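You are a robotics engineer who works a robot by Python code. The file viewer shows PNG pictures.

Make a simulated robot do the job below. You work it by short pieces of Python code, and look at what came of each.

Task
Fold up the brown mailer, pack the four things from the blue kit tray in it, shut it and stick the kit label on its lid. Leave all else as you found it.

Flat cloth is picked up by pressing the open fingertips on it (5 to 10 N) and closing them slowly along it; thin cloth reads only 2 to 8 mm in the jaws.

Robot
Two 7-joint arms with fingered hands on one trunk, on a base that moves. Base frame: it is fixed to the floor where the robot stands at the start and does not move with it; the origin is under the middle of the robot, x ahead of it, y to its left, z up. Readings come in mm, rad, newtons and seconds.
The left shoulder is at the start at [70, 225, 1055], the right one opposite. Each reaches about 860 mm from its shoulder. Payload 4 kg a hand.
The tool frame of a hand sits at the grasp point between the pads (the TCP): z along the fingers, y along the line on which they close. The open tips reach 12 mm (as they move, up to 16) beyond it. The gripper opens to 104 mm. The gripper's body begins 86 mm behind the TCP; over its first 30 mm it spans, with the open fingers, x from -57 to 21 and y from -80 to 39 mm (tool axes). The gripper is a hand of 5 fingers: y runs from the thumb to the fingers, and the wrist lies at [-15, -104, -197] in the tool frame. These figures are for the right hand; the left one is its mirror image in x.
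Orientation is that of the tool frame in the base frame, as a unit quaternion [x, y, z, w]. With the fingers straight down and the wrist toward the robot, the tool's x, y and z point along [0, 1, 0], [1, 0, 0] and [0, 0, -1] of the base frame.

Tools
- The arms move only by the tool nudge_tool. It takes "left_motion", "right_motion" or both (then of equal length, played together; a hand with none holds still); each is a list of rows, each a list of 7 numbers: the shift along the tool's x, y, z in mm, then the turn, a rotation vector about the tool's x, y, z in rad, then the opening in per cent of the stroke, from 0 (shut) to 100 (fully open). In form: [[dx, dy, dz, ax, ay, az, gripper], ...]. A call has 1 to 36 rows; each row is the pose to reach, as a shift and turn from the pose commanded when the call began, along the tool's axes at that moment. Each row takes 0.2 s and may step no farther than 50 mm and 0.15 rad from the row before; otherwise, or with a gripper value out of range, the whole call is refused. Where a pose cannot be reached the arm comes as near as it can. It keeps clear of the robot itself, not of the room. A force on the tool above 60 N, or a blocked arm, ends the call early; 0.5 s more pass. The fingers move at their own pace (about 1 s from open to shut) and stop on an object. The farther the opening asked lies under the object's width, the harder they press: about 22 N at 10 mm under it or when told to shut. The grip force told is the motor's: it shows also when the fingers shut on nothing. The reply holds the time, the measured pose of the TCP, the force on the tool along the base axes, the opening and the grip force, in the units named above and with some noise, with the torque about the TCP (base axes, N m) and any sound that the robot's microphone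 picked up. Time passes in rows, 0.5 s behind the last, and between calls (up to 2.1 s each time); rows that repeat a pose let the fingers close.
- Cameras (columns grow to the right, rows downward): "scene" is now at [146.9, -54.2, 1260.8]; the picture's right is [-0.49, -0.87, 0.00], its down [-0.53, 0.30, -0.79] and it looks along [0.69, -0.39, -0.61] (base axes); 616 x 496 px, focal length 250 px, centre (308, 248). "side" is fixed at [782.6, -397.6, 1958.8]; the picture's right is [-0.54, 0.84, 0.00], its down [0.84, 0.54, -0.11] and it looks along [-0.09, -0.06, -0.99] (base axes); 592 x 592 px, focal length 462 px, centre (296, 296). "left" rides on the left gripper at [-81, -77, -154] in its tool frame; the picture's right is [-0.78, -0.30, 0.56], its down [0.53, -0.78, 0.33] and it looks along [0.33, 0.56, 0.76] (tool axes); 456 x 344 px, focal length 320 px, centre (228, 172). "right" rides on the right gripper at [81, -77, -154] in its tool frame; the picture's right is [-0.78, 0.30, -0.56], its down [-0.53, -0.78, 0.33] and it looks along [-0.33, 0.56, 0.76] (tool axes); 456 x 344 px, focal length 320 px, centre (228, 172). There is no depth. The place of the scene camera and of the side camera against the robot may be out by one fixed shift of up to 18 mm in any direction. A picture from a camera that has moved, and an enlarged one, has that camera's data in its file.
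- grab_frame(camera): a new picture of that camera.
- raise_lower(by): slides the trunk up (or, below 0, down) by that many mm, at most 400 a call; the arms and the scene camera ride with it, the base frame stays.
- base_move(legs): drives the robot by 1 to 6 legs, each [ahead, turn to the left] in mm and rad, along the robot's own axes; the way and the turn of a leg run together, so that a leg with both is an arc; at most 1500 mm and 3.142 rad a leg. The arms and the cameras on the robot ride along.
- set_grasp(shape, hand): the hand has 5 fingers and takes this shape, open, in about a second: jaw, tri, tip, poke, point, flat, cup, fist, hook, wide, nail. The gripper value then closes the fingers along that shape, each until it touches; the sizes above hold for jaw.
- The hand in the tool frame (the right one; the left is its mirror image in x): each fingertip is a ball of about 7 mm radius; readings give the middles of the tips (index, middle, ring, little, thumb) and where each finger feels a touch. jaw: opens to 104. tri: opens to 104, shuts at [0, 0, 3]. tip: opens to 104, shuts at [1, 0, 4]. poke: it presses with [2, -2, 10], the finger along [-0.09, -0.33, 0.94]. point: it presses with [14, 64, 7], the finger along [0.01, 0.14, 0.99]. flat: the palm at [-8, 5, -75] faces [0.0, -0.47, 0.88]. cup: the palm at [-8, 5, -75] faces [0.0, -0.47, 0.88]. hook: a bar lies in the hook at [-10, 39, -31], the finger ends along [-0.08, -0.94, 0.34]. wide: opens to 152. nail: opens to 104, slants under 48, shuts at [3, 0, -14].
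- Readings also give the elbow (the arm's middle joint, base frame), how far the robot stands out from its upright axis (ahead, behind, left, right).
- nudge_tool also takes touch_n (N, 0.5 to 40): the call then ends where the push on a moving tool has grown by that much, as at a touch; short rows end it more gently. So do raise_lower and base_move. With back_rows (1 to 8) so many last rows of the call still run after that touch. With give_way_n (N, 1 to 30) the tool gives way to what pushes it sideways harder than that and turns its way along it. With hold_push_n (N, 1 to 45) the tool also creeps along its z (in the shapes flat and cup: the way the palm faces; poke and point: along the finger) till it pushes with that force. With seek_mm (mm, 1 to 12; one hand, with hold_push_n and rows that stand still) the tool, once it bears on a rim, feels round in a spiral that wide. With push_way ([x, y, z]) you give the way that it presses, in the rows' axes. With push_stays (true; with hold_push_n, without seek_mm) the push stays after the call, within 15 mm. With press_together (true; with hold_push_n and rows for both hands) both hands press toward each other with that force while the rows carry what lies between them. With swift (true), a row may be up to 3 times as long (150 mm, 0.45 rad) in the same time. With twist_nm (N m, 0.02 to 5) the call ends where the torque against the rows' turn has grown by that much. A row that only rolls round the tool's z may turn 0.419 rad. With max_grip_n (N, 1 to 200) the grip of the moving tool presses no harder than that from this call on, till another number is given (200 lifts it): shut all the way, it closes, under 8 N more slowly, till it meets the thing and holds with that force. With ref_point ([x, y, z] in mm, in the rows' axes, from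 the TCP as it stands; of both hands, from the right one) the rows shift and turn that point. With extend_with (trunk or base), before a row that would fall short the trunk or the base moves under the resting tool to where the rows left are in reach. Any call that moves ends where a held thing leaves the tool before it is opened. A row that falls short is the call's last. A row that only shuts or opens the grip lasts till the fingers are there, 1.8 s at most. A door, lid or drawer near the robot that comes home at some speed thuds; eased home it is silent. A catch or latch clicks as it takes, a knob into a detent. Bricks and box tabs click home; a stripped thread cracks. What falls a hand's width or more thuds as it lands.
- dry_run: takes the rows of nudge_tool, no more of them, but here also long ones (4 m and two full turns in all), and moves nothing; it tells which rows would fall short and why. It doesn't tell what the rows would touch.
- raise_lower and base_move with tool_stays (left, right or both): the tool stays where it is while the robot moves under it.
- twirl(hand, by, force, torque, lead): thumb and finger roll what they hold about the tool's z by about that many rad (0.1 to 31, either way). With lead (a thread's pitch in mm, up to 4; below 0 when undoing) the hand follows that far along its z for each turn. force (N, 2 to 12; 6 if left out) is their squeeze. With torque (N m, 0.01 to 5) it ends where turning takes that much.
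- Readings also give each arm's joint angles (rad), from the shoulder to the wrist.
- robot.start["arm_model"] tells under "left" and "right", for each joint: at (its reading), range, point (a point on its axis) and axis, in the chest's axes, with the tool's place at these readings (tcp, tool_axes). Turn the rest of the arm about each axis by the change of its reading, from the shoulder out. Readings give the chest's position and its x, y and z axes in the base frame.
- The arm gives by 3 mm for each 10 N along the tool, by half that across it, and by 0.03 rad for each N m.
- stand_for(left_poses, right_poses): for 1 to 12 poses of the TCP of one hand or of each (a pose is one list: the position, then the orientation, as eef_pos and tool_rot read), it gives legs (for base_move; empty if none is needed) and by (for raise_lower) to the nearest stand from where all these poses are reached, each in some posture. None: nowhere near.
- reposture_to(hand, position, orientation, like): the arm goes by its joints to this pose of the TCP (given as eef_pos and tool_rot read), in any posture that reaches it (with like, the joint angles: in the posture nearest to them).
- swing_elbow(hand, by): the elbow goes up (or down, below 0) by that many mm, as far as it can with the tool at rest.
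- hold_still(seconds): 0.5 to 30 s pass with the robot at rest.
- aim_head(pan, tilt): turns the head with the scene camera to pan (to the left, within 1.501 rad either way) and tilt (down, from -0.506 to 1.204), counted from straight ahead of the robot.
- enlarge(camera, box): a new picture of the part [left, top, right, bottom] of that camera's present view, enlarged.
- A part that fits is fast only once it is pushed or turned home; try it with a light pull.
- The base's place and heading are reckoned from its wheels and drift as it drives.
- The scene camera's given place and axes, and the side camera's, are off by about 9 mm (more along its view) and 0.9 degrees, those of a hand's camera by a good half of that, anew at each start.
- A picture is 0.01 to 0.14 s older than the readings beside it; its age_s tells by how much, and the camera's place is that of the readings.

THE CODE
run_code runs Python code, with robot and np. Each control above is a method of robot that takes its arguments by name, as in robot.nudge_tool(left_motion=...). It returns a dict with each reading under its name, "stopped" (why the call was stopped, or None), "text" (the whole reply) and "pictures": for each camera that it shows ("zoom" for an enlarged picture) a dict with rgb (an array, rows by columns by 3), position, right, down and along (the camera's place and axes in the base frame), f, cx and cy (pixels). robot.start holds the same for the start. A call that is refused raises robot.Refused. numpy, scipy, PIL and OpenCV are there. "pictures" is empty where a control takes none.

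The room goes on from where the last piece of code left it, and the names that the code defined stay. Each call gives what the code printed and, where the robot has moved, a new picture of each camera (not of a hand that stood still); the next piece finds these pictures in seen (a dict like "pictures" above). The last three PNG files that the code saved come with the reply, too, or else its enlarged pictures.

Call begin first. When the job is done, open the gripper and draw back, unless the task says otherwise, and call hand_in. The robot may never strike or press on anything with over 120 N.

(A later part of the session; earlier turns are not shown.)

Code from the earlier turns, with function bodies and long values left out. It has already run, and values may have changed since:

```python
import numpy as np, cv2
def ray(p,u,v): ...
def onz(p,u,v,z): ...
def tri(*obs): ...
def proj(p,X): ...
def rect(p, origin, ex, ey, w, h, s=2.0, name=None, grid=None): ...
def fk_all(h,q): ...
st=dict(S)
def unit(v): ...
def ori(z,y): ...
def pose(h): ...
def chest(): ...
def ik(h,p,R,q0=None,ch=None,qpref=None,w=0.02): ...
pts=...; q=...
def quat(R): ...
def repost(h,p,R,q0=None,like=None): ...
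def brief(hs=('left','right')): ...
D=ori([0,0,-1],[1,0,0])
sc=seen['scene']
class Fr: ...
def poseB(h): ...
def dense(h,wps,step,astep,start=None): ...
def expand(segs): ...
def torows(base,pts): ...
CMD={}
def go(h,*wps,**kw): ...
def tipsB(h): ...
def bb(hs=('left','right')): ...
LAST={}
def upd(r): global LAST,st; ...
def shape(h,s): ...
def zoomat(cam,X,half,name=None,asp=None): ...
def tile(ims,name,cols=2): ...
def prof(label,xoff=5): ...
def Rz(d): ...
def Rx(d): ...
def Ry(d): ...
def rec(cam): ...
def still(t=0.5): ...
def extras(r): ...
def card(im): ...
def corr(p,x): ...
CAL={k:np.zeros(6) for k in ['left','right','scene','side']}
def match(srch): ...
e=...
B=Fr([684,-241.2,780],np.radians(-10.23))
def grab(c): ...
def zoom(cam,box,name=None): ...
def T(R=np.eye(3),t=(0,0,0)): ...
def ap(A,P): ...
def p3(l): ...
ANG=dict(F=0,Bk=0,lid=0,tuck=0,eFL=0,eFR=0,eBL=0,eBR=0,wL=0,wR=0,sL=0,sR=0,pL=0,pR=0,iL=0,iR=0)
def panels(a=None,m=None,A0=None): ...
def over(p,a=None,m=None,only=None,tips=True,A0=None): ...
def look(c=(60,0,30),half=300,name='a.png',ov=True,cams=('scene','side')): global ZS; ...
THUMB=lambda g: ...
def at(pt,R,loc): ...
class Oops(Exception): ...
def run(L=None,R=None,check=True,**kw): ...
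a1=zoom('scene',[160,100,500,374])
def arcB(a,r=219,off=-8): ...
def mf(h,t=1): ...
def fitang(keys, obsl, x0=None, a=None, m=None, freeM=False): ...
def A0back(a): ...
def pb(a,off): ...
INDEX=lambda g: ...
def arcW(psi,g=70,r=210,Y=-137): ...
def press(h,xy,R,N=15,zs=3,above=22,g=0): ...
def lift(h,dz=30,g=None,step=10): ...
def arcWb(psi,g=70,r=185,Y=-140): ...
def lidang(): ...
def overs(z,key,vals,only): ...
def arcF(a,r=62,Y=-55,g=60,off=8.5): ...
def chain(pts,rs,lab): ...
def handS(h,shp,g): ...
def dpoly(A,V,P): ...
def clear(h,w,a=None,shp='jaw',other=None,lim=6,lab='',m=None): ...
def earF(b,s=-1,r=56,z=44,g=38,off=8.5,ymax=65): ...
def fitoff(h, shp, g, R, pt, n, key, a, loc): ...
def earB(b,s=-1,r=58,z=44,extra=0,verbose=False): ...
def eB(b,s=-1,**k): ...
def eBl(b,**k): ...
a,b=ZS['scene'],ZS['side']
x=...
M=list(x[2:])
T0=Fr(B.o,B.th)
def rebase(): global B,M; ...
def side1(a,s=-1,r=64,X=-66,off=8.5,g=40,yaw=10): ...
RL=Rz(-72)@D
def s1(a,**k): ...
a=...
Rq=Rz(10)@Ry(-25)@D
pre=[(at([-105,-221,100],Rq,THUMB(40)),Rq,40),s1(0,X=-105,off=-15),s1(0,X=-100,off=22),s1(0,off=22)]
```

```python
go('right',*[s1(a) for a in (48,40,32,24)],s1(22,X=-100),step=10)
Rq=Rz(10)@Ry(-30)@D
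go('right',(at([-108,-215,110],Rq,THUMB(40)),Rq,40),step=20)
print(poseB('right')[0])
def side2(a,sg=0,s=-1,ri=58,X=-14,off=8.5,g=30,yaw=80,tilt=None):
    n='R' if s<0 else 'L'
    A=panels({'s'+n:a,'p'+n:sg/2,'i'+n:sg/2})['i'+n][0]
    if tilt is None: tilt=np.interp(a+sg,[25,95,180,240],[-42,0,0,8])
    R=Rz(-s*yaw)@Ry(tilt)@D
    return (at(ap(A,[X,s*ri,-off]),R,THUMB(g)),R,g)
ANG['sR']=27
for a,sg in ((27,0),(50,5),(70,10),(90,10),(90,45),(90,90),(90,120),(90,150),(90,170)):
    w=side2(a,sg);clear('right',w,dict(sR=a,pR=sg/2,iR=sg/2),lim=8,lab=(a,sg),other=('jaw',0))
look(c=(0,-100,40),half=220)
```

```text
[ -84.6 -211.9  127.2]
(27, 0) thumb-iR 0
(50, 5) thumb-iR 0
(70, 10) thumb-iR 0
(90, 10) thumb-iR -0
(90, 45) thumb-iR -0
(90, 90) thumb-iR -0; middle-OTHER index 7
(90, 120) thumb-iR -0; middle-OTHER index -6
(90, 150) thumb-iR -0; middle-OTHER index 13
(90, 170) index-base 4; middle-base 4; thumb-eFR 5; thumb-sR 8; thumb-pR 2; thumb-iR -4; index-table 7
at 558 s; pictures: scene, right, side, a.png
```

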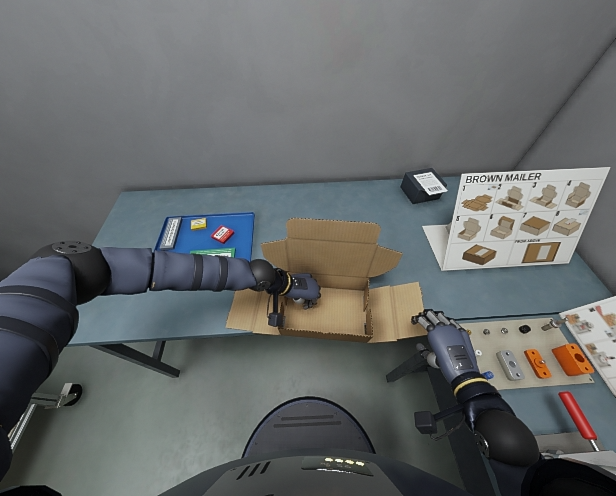

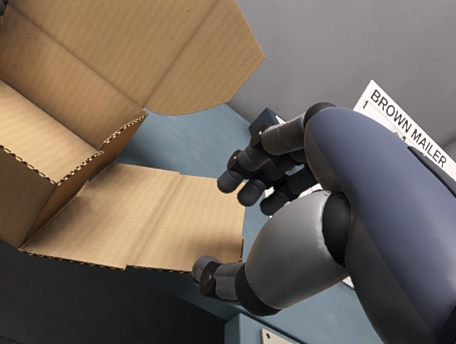

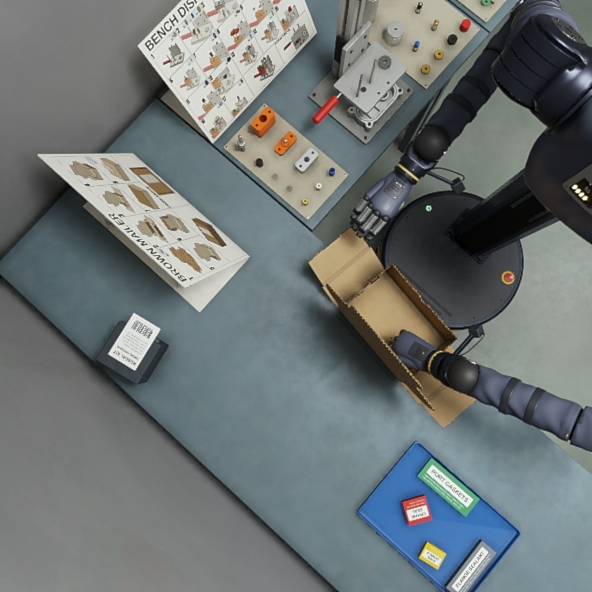

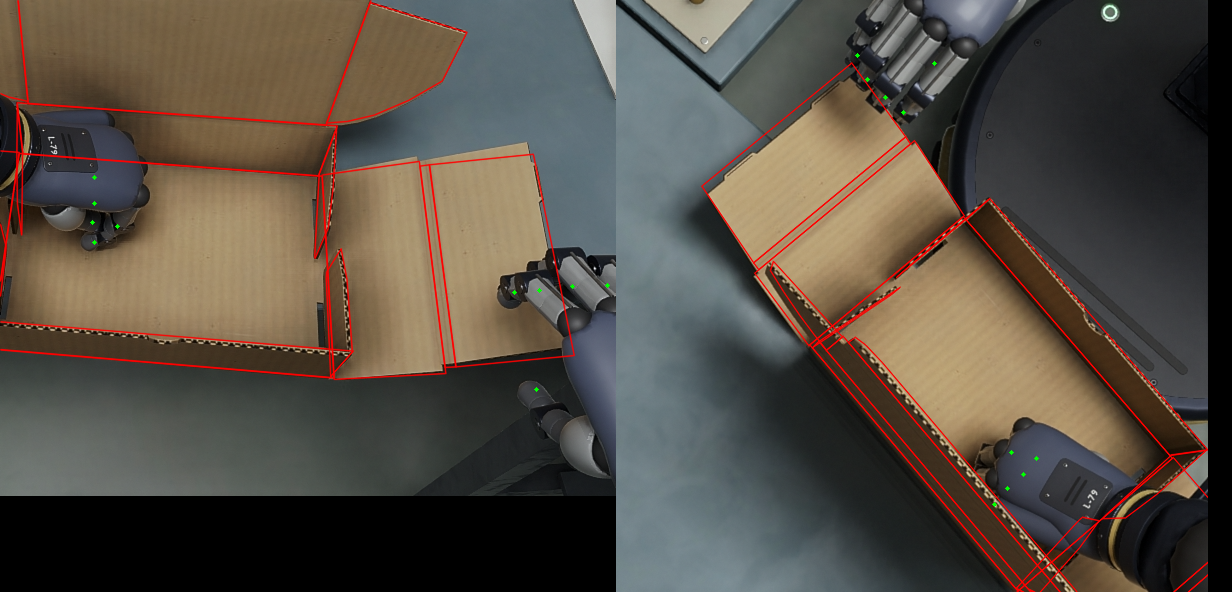

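```python
ANG['sR']=33
def s2(a,sg=0,**k): return side2(a,sg,**{**dict(g=float(np.interp(a+sg,[90,110],[30,16])),ri=56),**k})
for a,sg in ((90,25),(90,45),(90,65),(90,90),(90,120),(90,150)):
    w=s2(a,sg);clear('right',w,dict(sR=a,pR=sg/2,iR=sg/2),lim=8,lab=(a,sg),other=('jaw',0))
go('right',([-70,-200,175],Rz(15)@Ry(-10)@D,30))
wp=s2(33,ri=105,off=-45,tilt=-25)
q,e,er,pts=ik('right',B.w(wp[0]),B.R@wp[1],q0=np.array([0.3,1.0,-0.8,1.8,1.3,-0.6,-0.5]));print(np.round(q,2),e,pts[3],pts[5],wp[0])
for w in (s2(33,ri=100,off=20),s2(60),s2(90,10),s2(90,90),s2(90,150)):
    q2,e,er,pts=ik('right',B.w(w[0]),B.R@w[1],q0=q);print(np.round(q2,2).tolist(),round(e,1),pts[3],pts[5])
```

```text
(90, 25) little-iR 0; ring-iR 5; thumb-iR -0
(90, 45) index-iR 6; little-iR 3; middle-iR 4; ring-iR -1; thumb-iR -0
(90, 65) index-iR 4; middle-iR 1; ring-iR -0; thumb-iR -0
(90, 90) index-iR 8; middle-iR 5; ring-iR 5; thumb-iR -0; middle-OTHER index 21
(90, 120) thumb-iR -0; middle-OTHER index 9
(90, 150) thumb-iR -0; middle-OTHER index 24
Traceback (most recent call last):
  File "code62", line 6, in <module>
    go('right',([-70,-200,175],Rz(15)@Ry(-10)@D,30))
    ~~^^^^^^^^^^^^^^^^^^^^^^^^^^^^^^^^^^^^^^^^^^^^^^
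  File "code12", line 53, in go
    def go(h,*wps,**kw): return run(**{('L' if h=='left' else 'R'):list(wps)},**kw)
                                ~~~^^^^^^^^^^^^^^^^^^^^^^^^^^^^^^^^^^^^^^^^^^^^^^^^
  File "code22", line 10, in run
    if 'every row is in reach' not in d['text']: raise Oops('dry: '+d['text'])
                                                 ^^^^^^^^^^^^^^^^^^^^^^^^^^^^^
Oops: dry: right hand would fall short: row 3 (row 3: joint 4 at its end (1 is at the shoulder); short by 17.0 mm and 0.105 rad; the last pose is in reach with the trunk moved by 50.0 mm; with extend_with the robot looks for a place from which the rows are in reach)
right fingertips at the last pose, as now bent (base frame): [[520.0, -403.0, 955.0], [519.0, -420.0, 955.0], [518.0, -437.0, 959.0], [517.0, -452.0, 971.0], [464.0, -406.0, 946.0]]
at 558 s; pictures: scene, side
```

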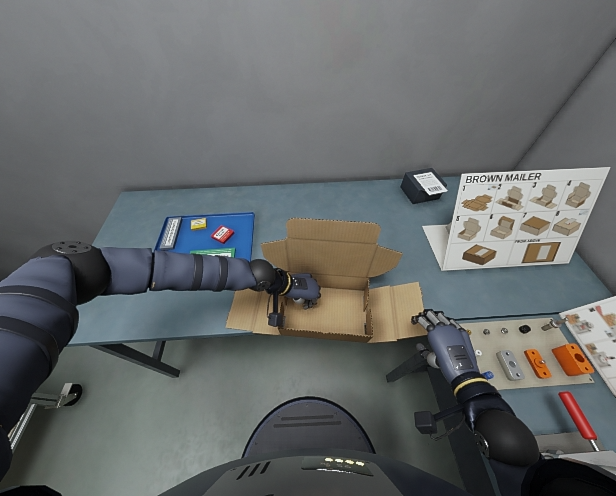

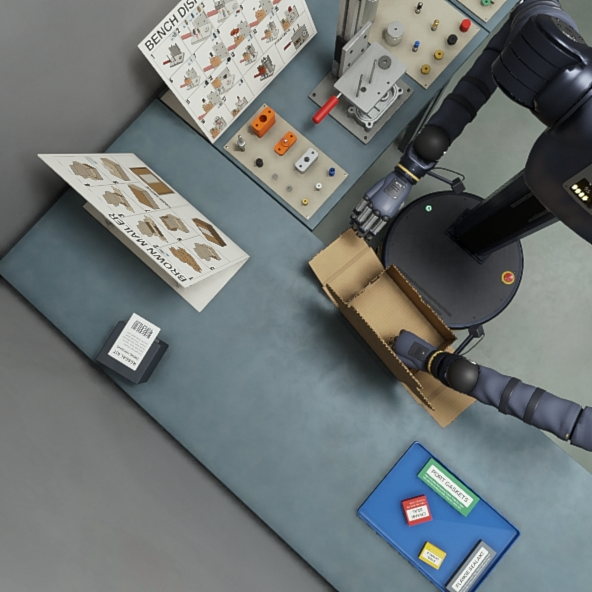

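```python
def simq(h,wps,q=None):
    q=np.array(st[h+'_joint angles']) if q is None else q
    for w in wps:
        q,e,er,pts=ik(h,B.w(w[0]),B.R@w[1],q0=q,qpref=q,w=0.02);print('   q',np.round(q,2).tolist(),'err',round(e,1),'elb',pts[3],'wr',pts[5])
    return q
Rq=Rz(45)@Ry(-25)@D
pre=[(at([-85,-270,125],Rq,THUMB(30)),Rq,30),s2(33,ri=108,off=-25,tilt=-30),s2(33,ri=100,off=20),s2(33,off=20)]
for w in pre: clear('right',w,lim=8,lab='pre')
path=[s2(a,sg) for a,sg in ((33,0),(45,2),(60,5),(75,8),(90,10),(90,25),(90,45),(90,65),(90,90),(90,120),(90,150))]
simq('right',pre+path[::2])
go('right',*pre,*path,dry=True)
```

```text
pre 
pre 
pre 
pre 
   q [-0.61, 0.24, 0.59, 2.13, 1.46, -1.13, -1.16] err 0.0 elb [  57.5 -395.  1032.5] wr [ 322.8 -555.6 1051.6]
   q [-0.23, 0.76, 0.18, 1.65, 1.95, -1.34, -1.53] err 0.0 elb [ 163.8 -555.2 1067.8] wr [ 459.2 -646.5 1038.4]
   q [-0.17, 0.7, 0.16, 1.38, 2.04, -1.46, -1.75] err 0.0 elb [ 178.2 -541.7 1052. ] wr [ 446.8 -677.   973.9]
   q [-0.15, 0.62, 0.1, 1.39, 1.98, -1.4, -1.77] err 0.0 elb [ 184.2 -523.2 1036.6] wr [ 457.9 -641.8  949.9]
   q [-0.16, 0.63, 0.11, 1.44, 1.97, -1.39, -1.73] err 0.0 elb [ 180.9 -523.1 1037.2] wr [ 459.8 -635.8  959.6]
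   q [-0.12, 0.88, -0.16, 1.88, 1.7, -1.04, -1.2] err 0.0 elb [ 188.2 -582.6 1089.6] wr [ 496.  -548.5 1065. ]
   q [0.49, 0.98, -0.88, 2.04, 1.26, -0.97, -0.49] err 0.0 elb [ 294.1 -614.3 1135.3] wr [ 543.5 -429.8 1120.4]
   q [0.59, 0.92, -1.03, 2.02, 1.19, -0.93, -0.4] err 0.0 elb [ 319.8 -605.3 1131.3] wr [ 552.2 -400.4 1108.9]
   q [0.55, 0.81, -1.06, 1.92, 1.1, -0.9, -0.4] err 0.0 elb [ 329.2 -582.4 1103.7] wr [ 559.7 -376.8 1070.3]
   q [0.52, 0.74, -1.11, 1.79, 1.0, -0.94, -0.42] err 0.0 elb [ 334.8 -565.8 1087.2] wr [ 567.3 -369.4 1024.8]
  dry: every row is in reach
at 558 s; pictures: scene, side
```

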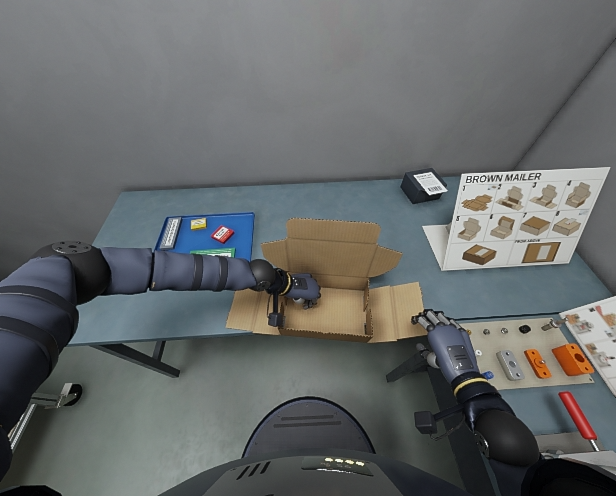

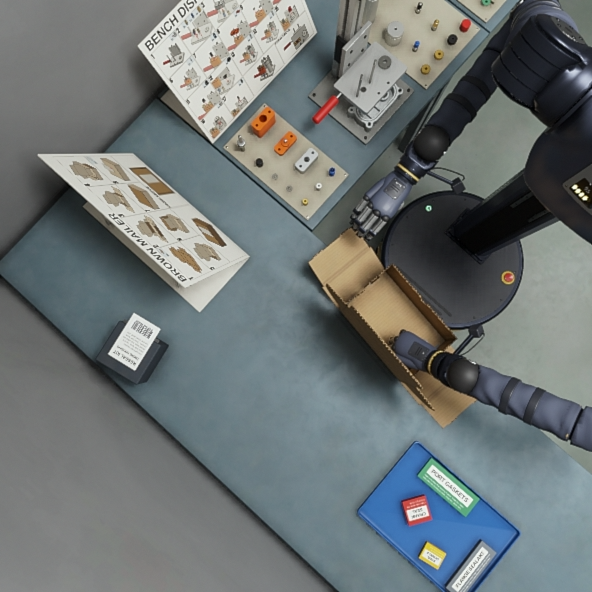

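```python
def elbow_ok():
    e=np.array(st['right_elbow']);d=min(np.linalg.norm(e-p) for p in ([192,-623,964],[143,-616,964]));print('elbow',e,'to pins',round(d));return d
go('right',pre[0],step=25);elbow_ok()
r=upd(robot.swing_elbow(hand='right',by=60));extras(r);elbow_ok()
go('right',pre[1],step=25);elbow_ok()
go('right',pre[2],pre[3],step=15);elbow_ok();bb('right')
look(c=(0,-150,60),half=220)
```

```text
elbow [  83.7 -619.8 1236.3] to pins 279
  >> right hand out of reach, approached as far as the arm can: row 1
elbow [  83.7 -619.8 1236.3] to pins 279
elbow [ 196.7 -646.3 1196.6] to pins 234
elbow [ 207.7 -612.  1129.3] to pins 166
right pB [ -11.6 -231.9   76.6] FB [-0.2  0.4  0.6] open 29.8 g 0.0 q [-0.01, 1.04, -0.56, 1.39, -0.54, 1.05, 1.06] elb [207.7, -612.0, 1129.3]
at 564 s; pictures: scene, right, side, a.png
```

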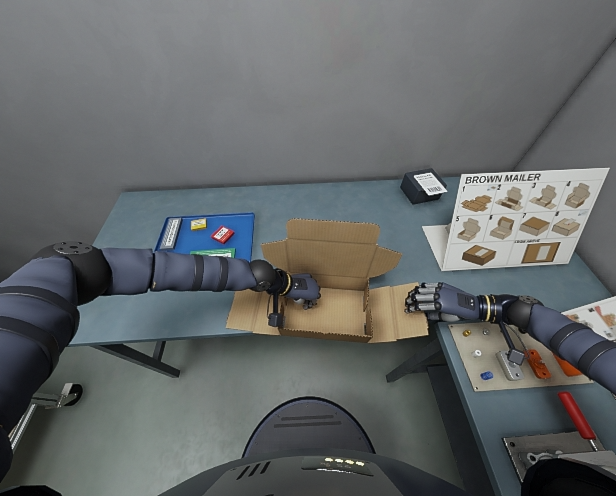

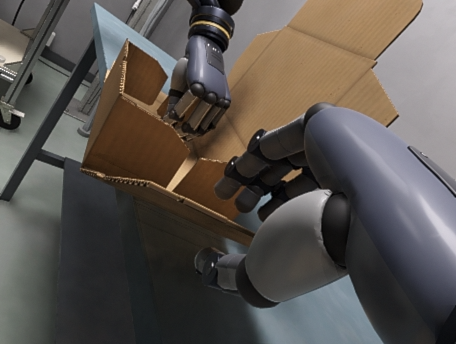

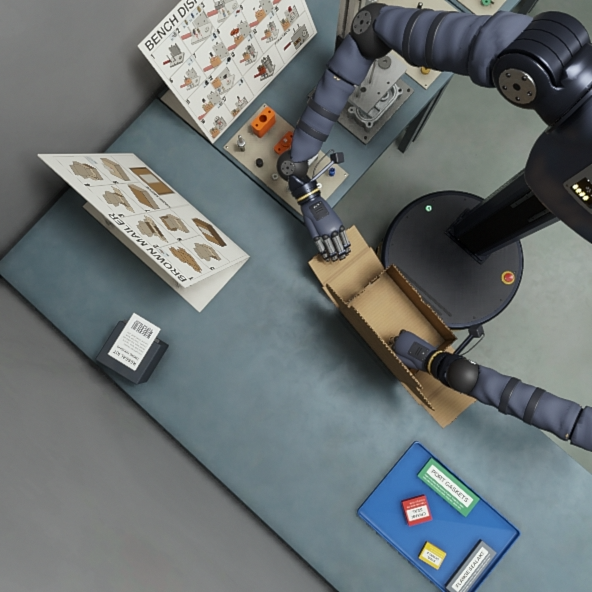

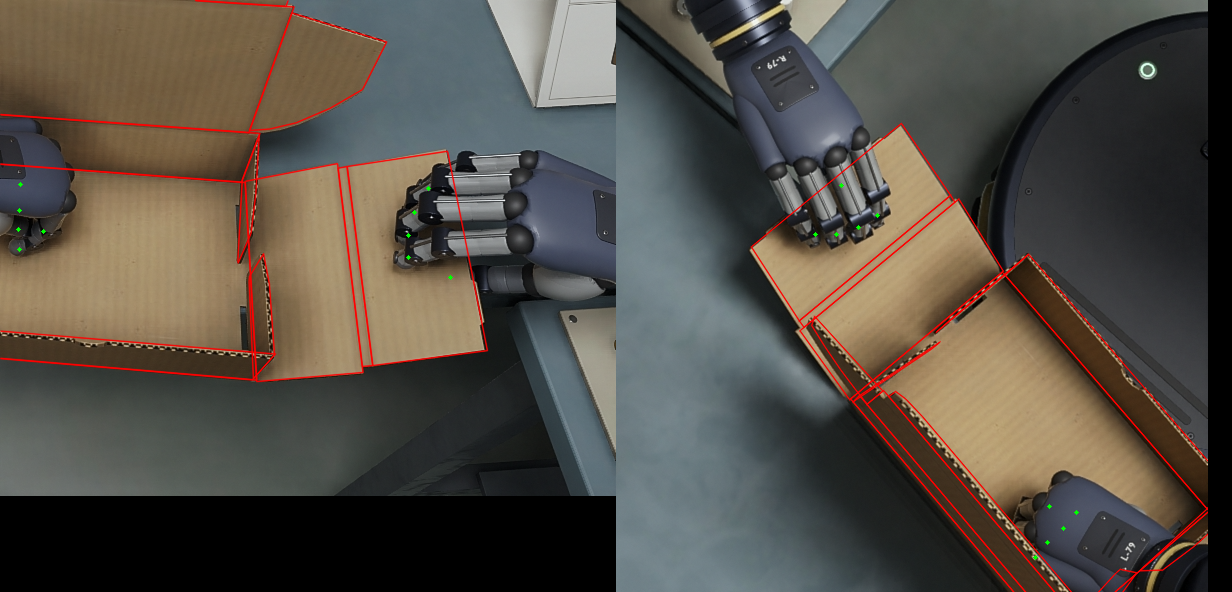

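```python
print('column top',tri((a1,431,170),(corr(sc,CAL['scene']),552,293)))
go('right',*[s2(a,sg) for a,sg in ((33,0),(42,2),(51,4),(60,5),(70,7),(80,9),(90,10))],step=12);print(mf('right'),LAST.get('right_touch'));elbow_ok()
go('right',*[s2(90,sg) for sg in (20,30,40,50,60)],step=10);print(mf('right'),LAST.get('right_touch'));bb()
ANG.update(sR=90,pR=30,iR=30)
look(c=(0,-100,70),half=180)
tile([over(z) for z in ZS.values()]+[over(grab('right')),over(grab('left'))],'a.png')
```

```text
column top (array([ 112. , -701.1, 1100.2]), [2.4, 2.4])
[ 0.1 -0.6  0.3] [None, None, None, None, [1.0, -16.2, 5.1]]
elbow [ 305.7 -623.8 1157. ] to pins 224
[ 0.2 -0.6  2.4] [None, None, [-29.3, 7.9, 2.6], None, [1.4, -14.7, 9.5]]
left pB [ 8.5 52.1  9.4] FB [-1.5 -2.6 19.9] open 0.0 g 22.1 q [1.13, 0.39, -1.99, 1.45, 1.35, -0.33, -0.26] elb [609.9, 167.3, 1162.8]
    left_touch [[-5.9, -1.4, 0.5], None, [24.3, 0.6, 6.7], None, None]
right pB [-11.1 -57.6 121.9] FB [ 0.7 -1.1  2.3] open 19.1 g 4.8 q [0.61, 0.88, -1.09, 1.98, -1.98, 0.91, 2.77] elb [332.1, -597.8, 1128.5]
    right_touch [None, None, [-29.3, 7.9, 2.6], None, [1.4, -14.7, 9.5]]
at 571 s; pictures: scene, right, side, a.png
```

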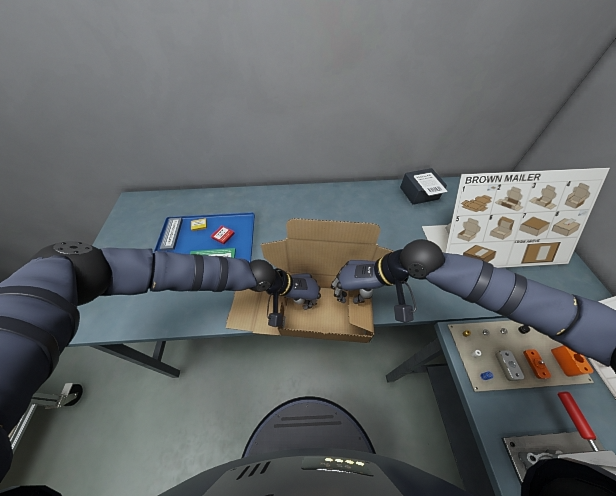

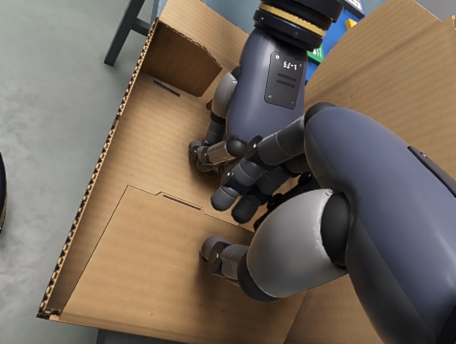

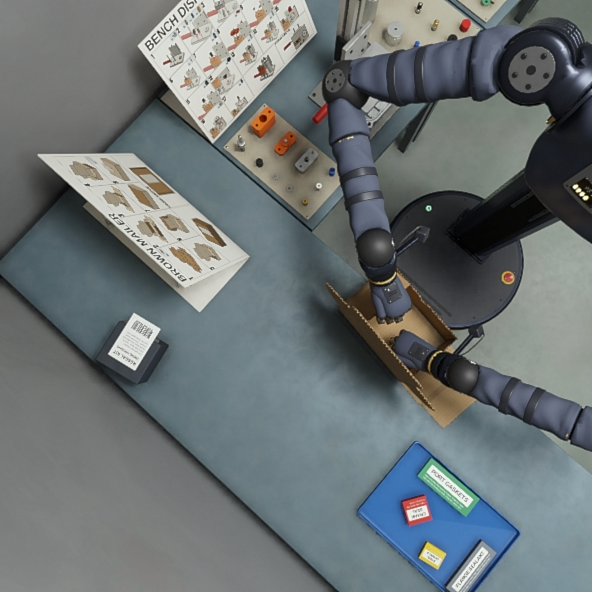

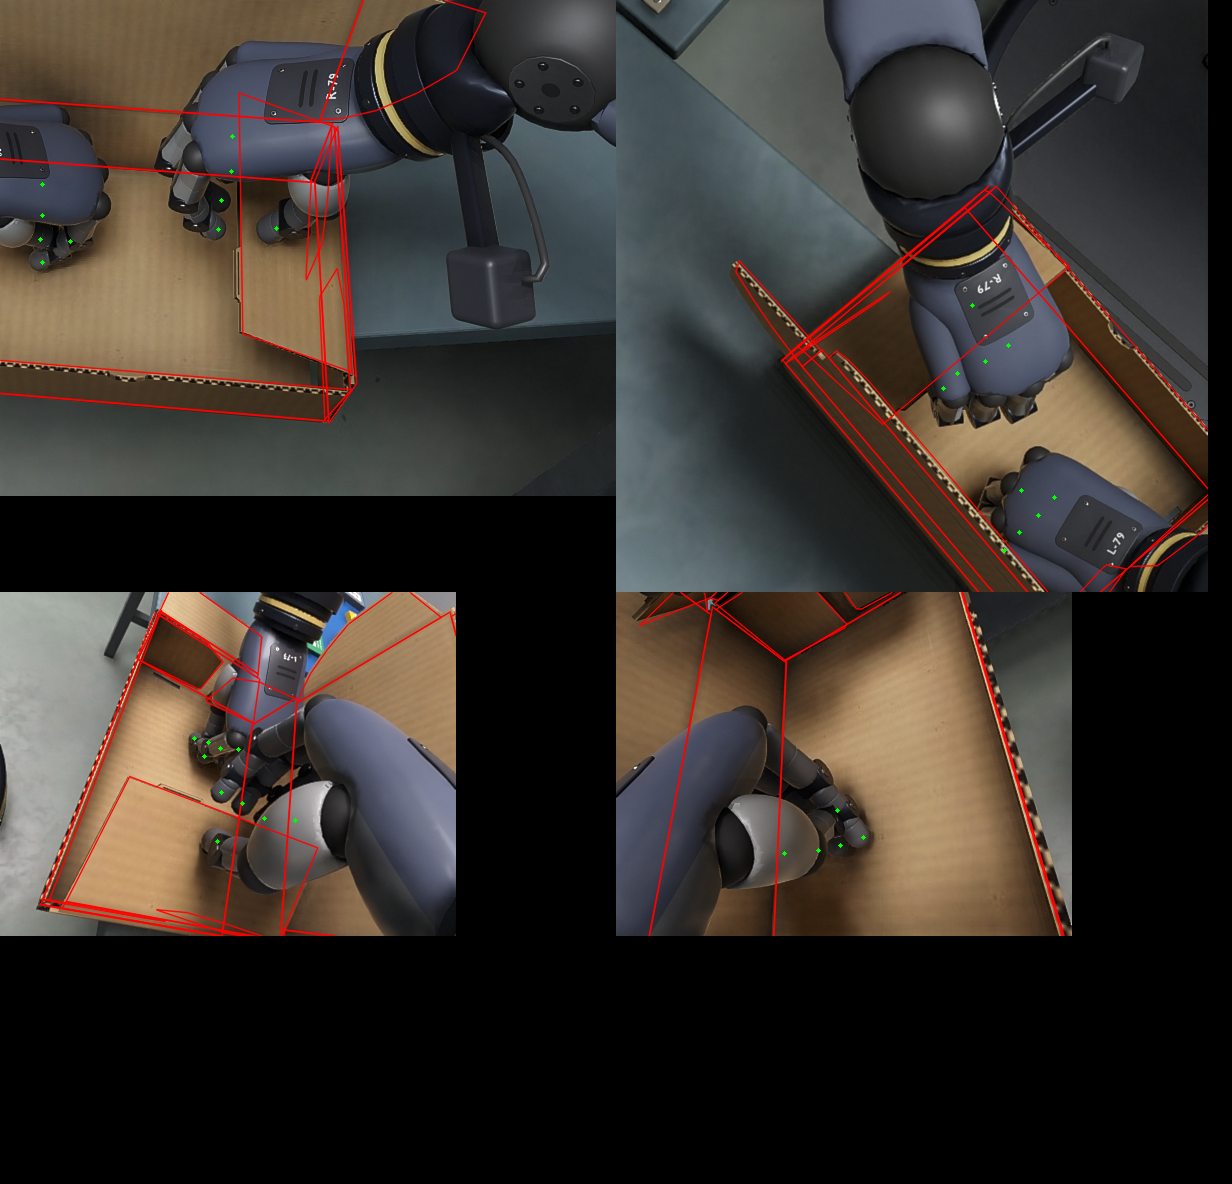

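```python
go('right',*[s2(90,sg,g=20) for sg in (68,76,84)],*[s2(90,sg,g=14) for sg in (92,100,110)],step=8);print(mf('right'),LAST.get('right_touch'))
go('right',*[s2(90,sg,g=14) for sg in (120,130,140)],step=8);print(mf('right'),LAST.get('right_touch'));bb()
ANG.update(sR=90,pR=70,iR=70)
look(c=(0,-100,50),half=150)
tile([over(z) for z in ZS.values()]+[over(grab('right')),over(grab('left'))],'a.png')
```

```text
[0.6 1.3 2.1] [None, None, None, None, [3.7, -20.5, 12.0]]
[0.3 1.8 0.9] [None, None, None, None, [3.8, -17.7, 12.0]]
left pB [ 8.5 52.2  9.4] FB [-0.9 -3.  20.4] open 0.0 g 22.0 q [1.13, 0.39, -1.98, 1.46, 1.34, -0.34, -0.26] elb [611.1, 166.1, 1164.0]
    left_touch [[-6.2, -2.2, 1.0], None, [23.9, 0.4, 7.9], None, None]
right pB [-12.4 -56.9  41.9] FB [0.3 2.3 1. ] open 15.3 g 0.1 q [0.58, 0.77, -1.17, 1.8, -2.1, 0.89, 2.75] elb [343.8, -569.5, 1092.3]
    right_touch [None, None, None, None, [3.8, -17.7, 12.0]]
at 578 s; pictures: scene, right, side, a.png
```

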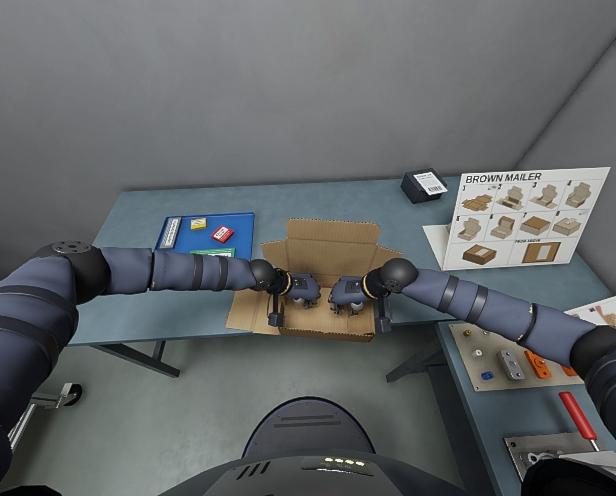

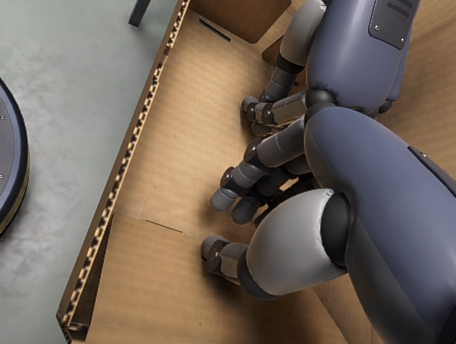

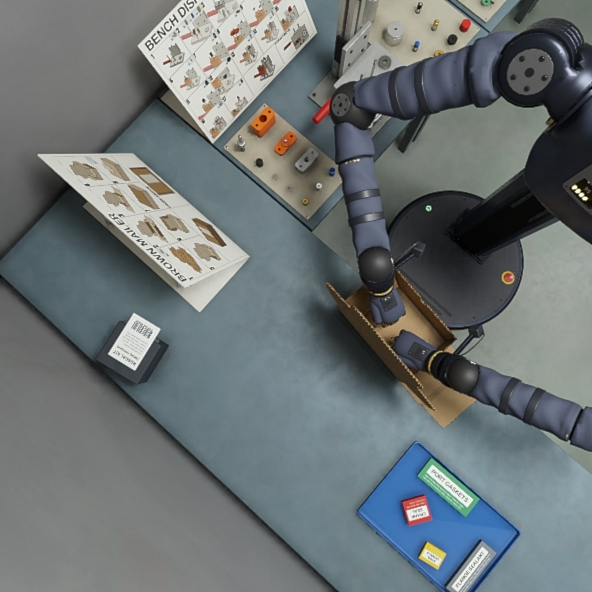

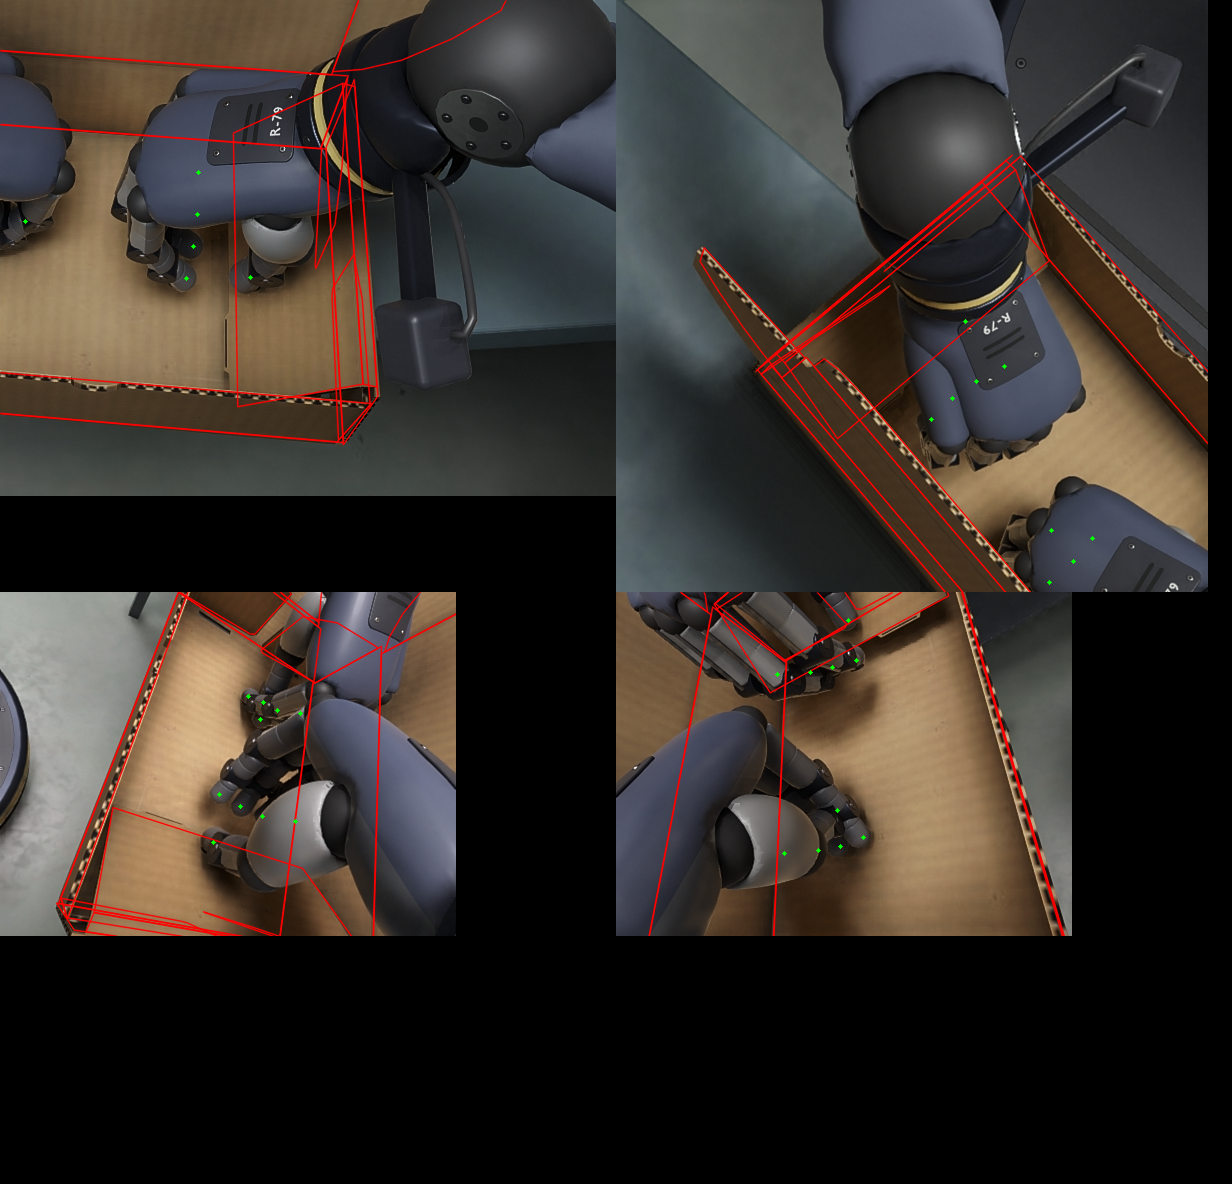

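```python
def s3(sg,s=-1,**k): return side2(90,sg,s=s,**{**dict(g=8,ri=float(np.interp(sg,[140,165],[56,53])),tilt=float(np.interp(sg,[140,175],[3,22]))),**k})
for sg in (150,160,170,180):
    clear('right',s3(sg),dict(sR=90,pR=sg/2,iR=sg/2),lim=7,lab=sg,other=('jaw',0))
go('right',*[s3(sg) for sg in (150,160,170,180,186)],dry=True)
for sg in (147,154,160,165,170):
    go('right',s3(sg),step=4);print(sg,mf('right',.5),LAST.get('right_touch'),tipsB('right')[4])
ANG.update(pR=85,iR=85)
look(c=(0,-100,50),half=150)
tile([over(z) for z in ZS.values()]+[over(grab('right')),over(grab('left'))],'a.png')
```

```text
150 thumb-iR -0
160 thumb-iR -0
170 thumb-iR -0
180 index-base 5; middle-base 5; thumb-eFR 2; thumb-sR 5; thumb-pR 1; thumb-iR -2
  dry: every row is in reach
147 [-0.2  1.8  0.5] [None, None, None, None, [2.4, -15.9, 14.5]] [-13.8 -78.6  37.9]
154 [-0.   1.6  1.1] [None, None, None, None, [-2.1, -19.3, 6.4]] [-15.5 -85.9  34.2]
160 [0.4 1.6 1. ] [None, None, None, None, [-0.9, -17.9, 7.2]] [-14.4 -90.6  29.3]
165 [-0.7  2.6  0.4] [None, None, None, None, [-2.0, -18.6, 7.2]] [-13.7 -91.3  29.3]
170 [-0.4  6.2  4.1] [None, None, None, None, [-1.4, -15.7, 6.8]] [-13.4 -90.9  28.4]
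at 585 s; pictures: scene, right, side, a.png
```

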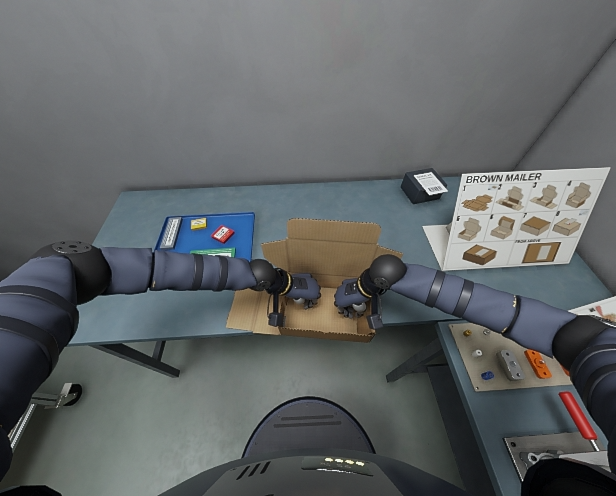

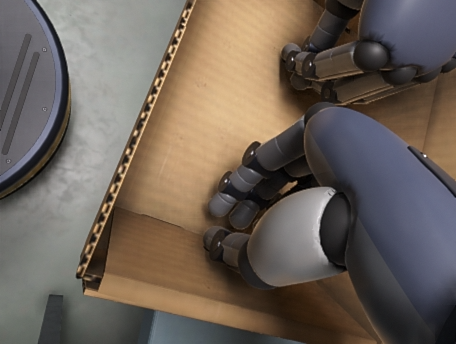

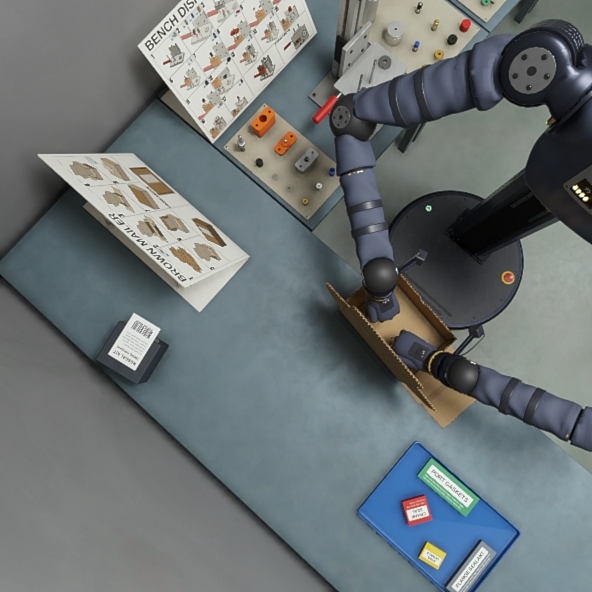

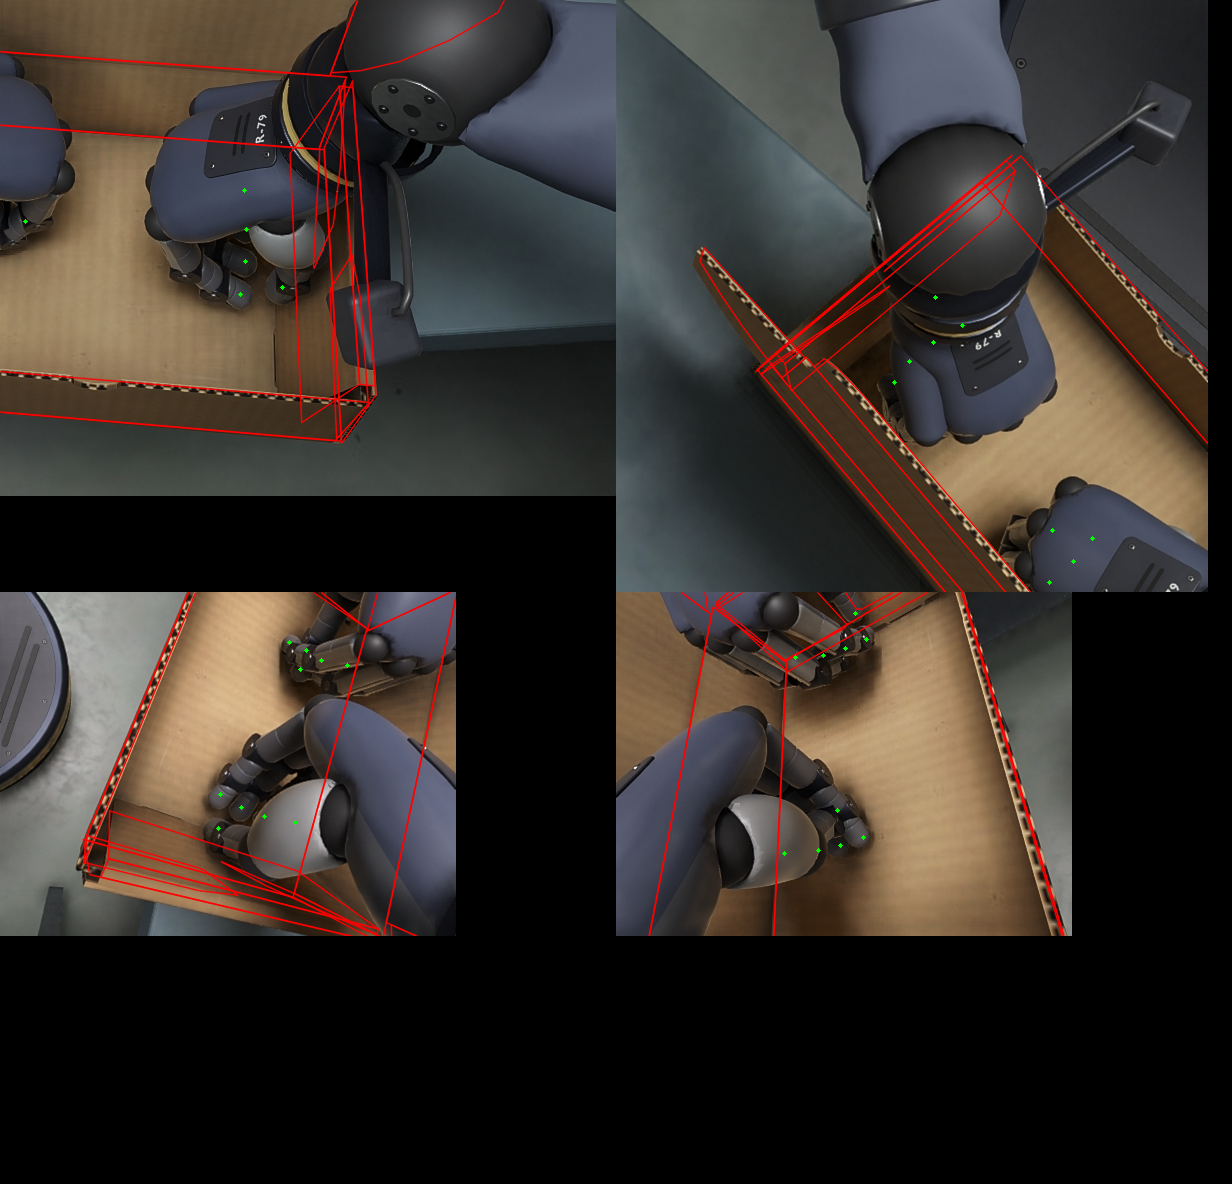

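```python
z1=zoom('right',[60,180,240,316]);z2=zoom('left',[150,0,300,113]);z3=zoomat('scene',(-50,-105,40),60);z4=zoomat('side',(40,-115,60),70)
tile([z1,z2,z3,z4],'a.png')
aa=dict(sR=90,pR=80,iR=80)
tile([over(z,aa,only=['sR','pR','iR','eFR','eBR','F','base']) for z in (z1,z2,z3,z4)],'b.png')
```

```text
at 585 s; pictures: a.png, b.png
```

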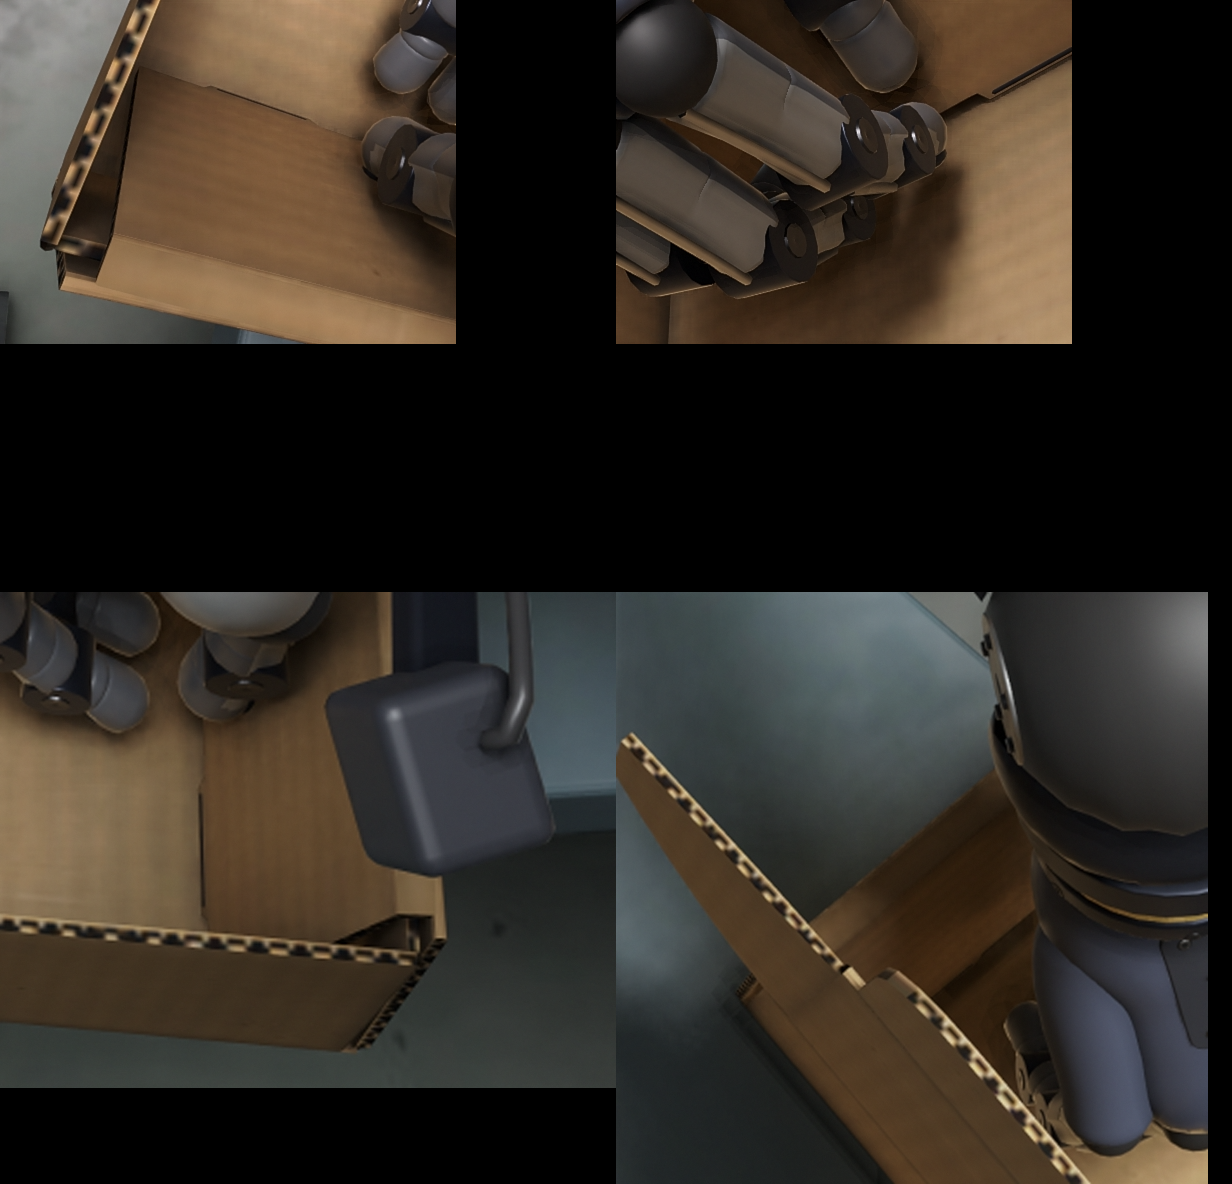

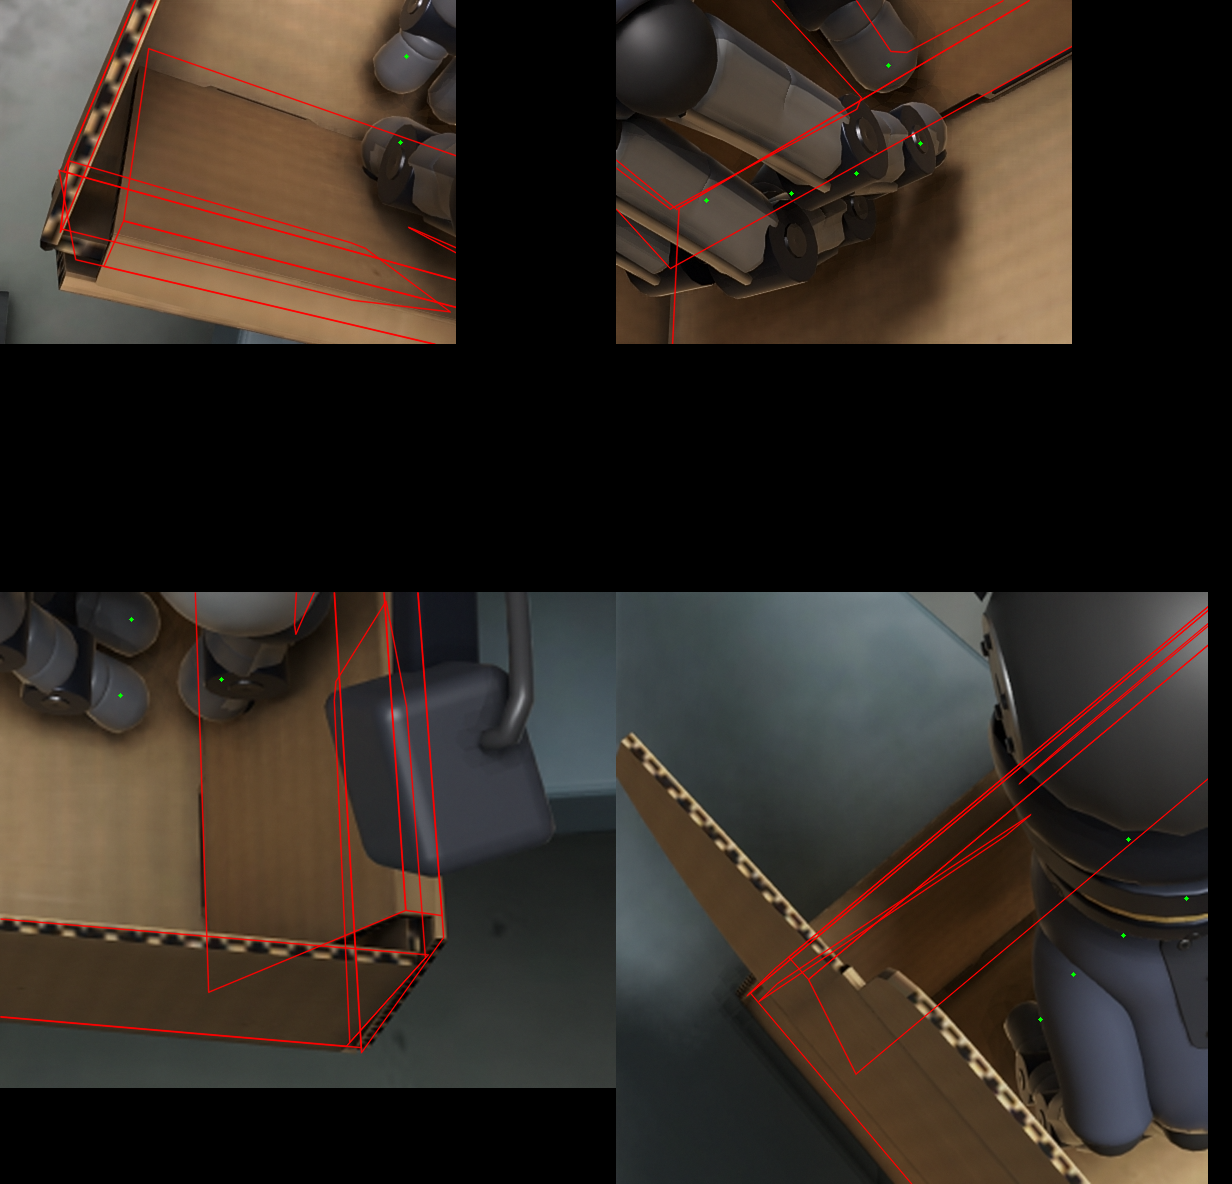

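```python
p0,R0=CMD['right'];print(p0,poseB('right')[0])
for dy,dz in ((0,3),(-2,4.5),(-4,6),(-6,7),(-8,8)):
    r=go('right',(p0+[0,dy,dz],R0,8),step=3,cmd=True);F=mf('right',.5);print(dy,dz,F,LAST.get('right_touch'),tipsB('right')[4],poseB('left')[0])
    if np.linalg.norm(F)>14:break
z1=zoom('right',[60,180,240,316]);z2=zoom('left',[150,0,300,113])
tile([z1,z2],'a.png')
```

```text
[-12.  -85.5  25.5] [-11.4 -81.1  28.4]
0 3 [ 0.4  7.9 -0.6] [None, None, None, None, [0.1, -17.6, 5.4]] [-14.9 -93.2  30.7] [ 8.5 52.2  9.5]
-2 4.5 [ 0.3 10.4 -0.5] [None, None, None, None, [-0.5, -16.8, 7.7]] [-11.8 -93.3  32.6] [ 8.5 52.1  9.5]
-4 6 [ 0.6 11.8  0.3] [None, None, None, None, [-0.4, -17.1, 7.0]] [-14.3 -94.6  33.3] [ 8.5 51.9  9.6]
-6 7 [ 0.5 12.  -0.2] [None, None, None, None, [1.4, -17.5, 5.8]] [-15.6 -97.7  37.1] [ 8.4 51.6  9.7]
-8 8 [-0.2 12.9  2.8] [None, None, None, None, [-1.5, -16.7, 7.3]] [-13.3 -96.6  37.3] [ 8.1 49.3 10.5]
at 591 s; pictures: scene, right, side, a.png
```

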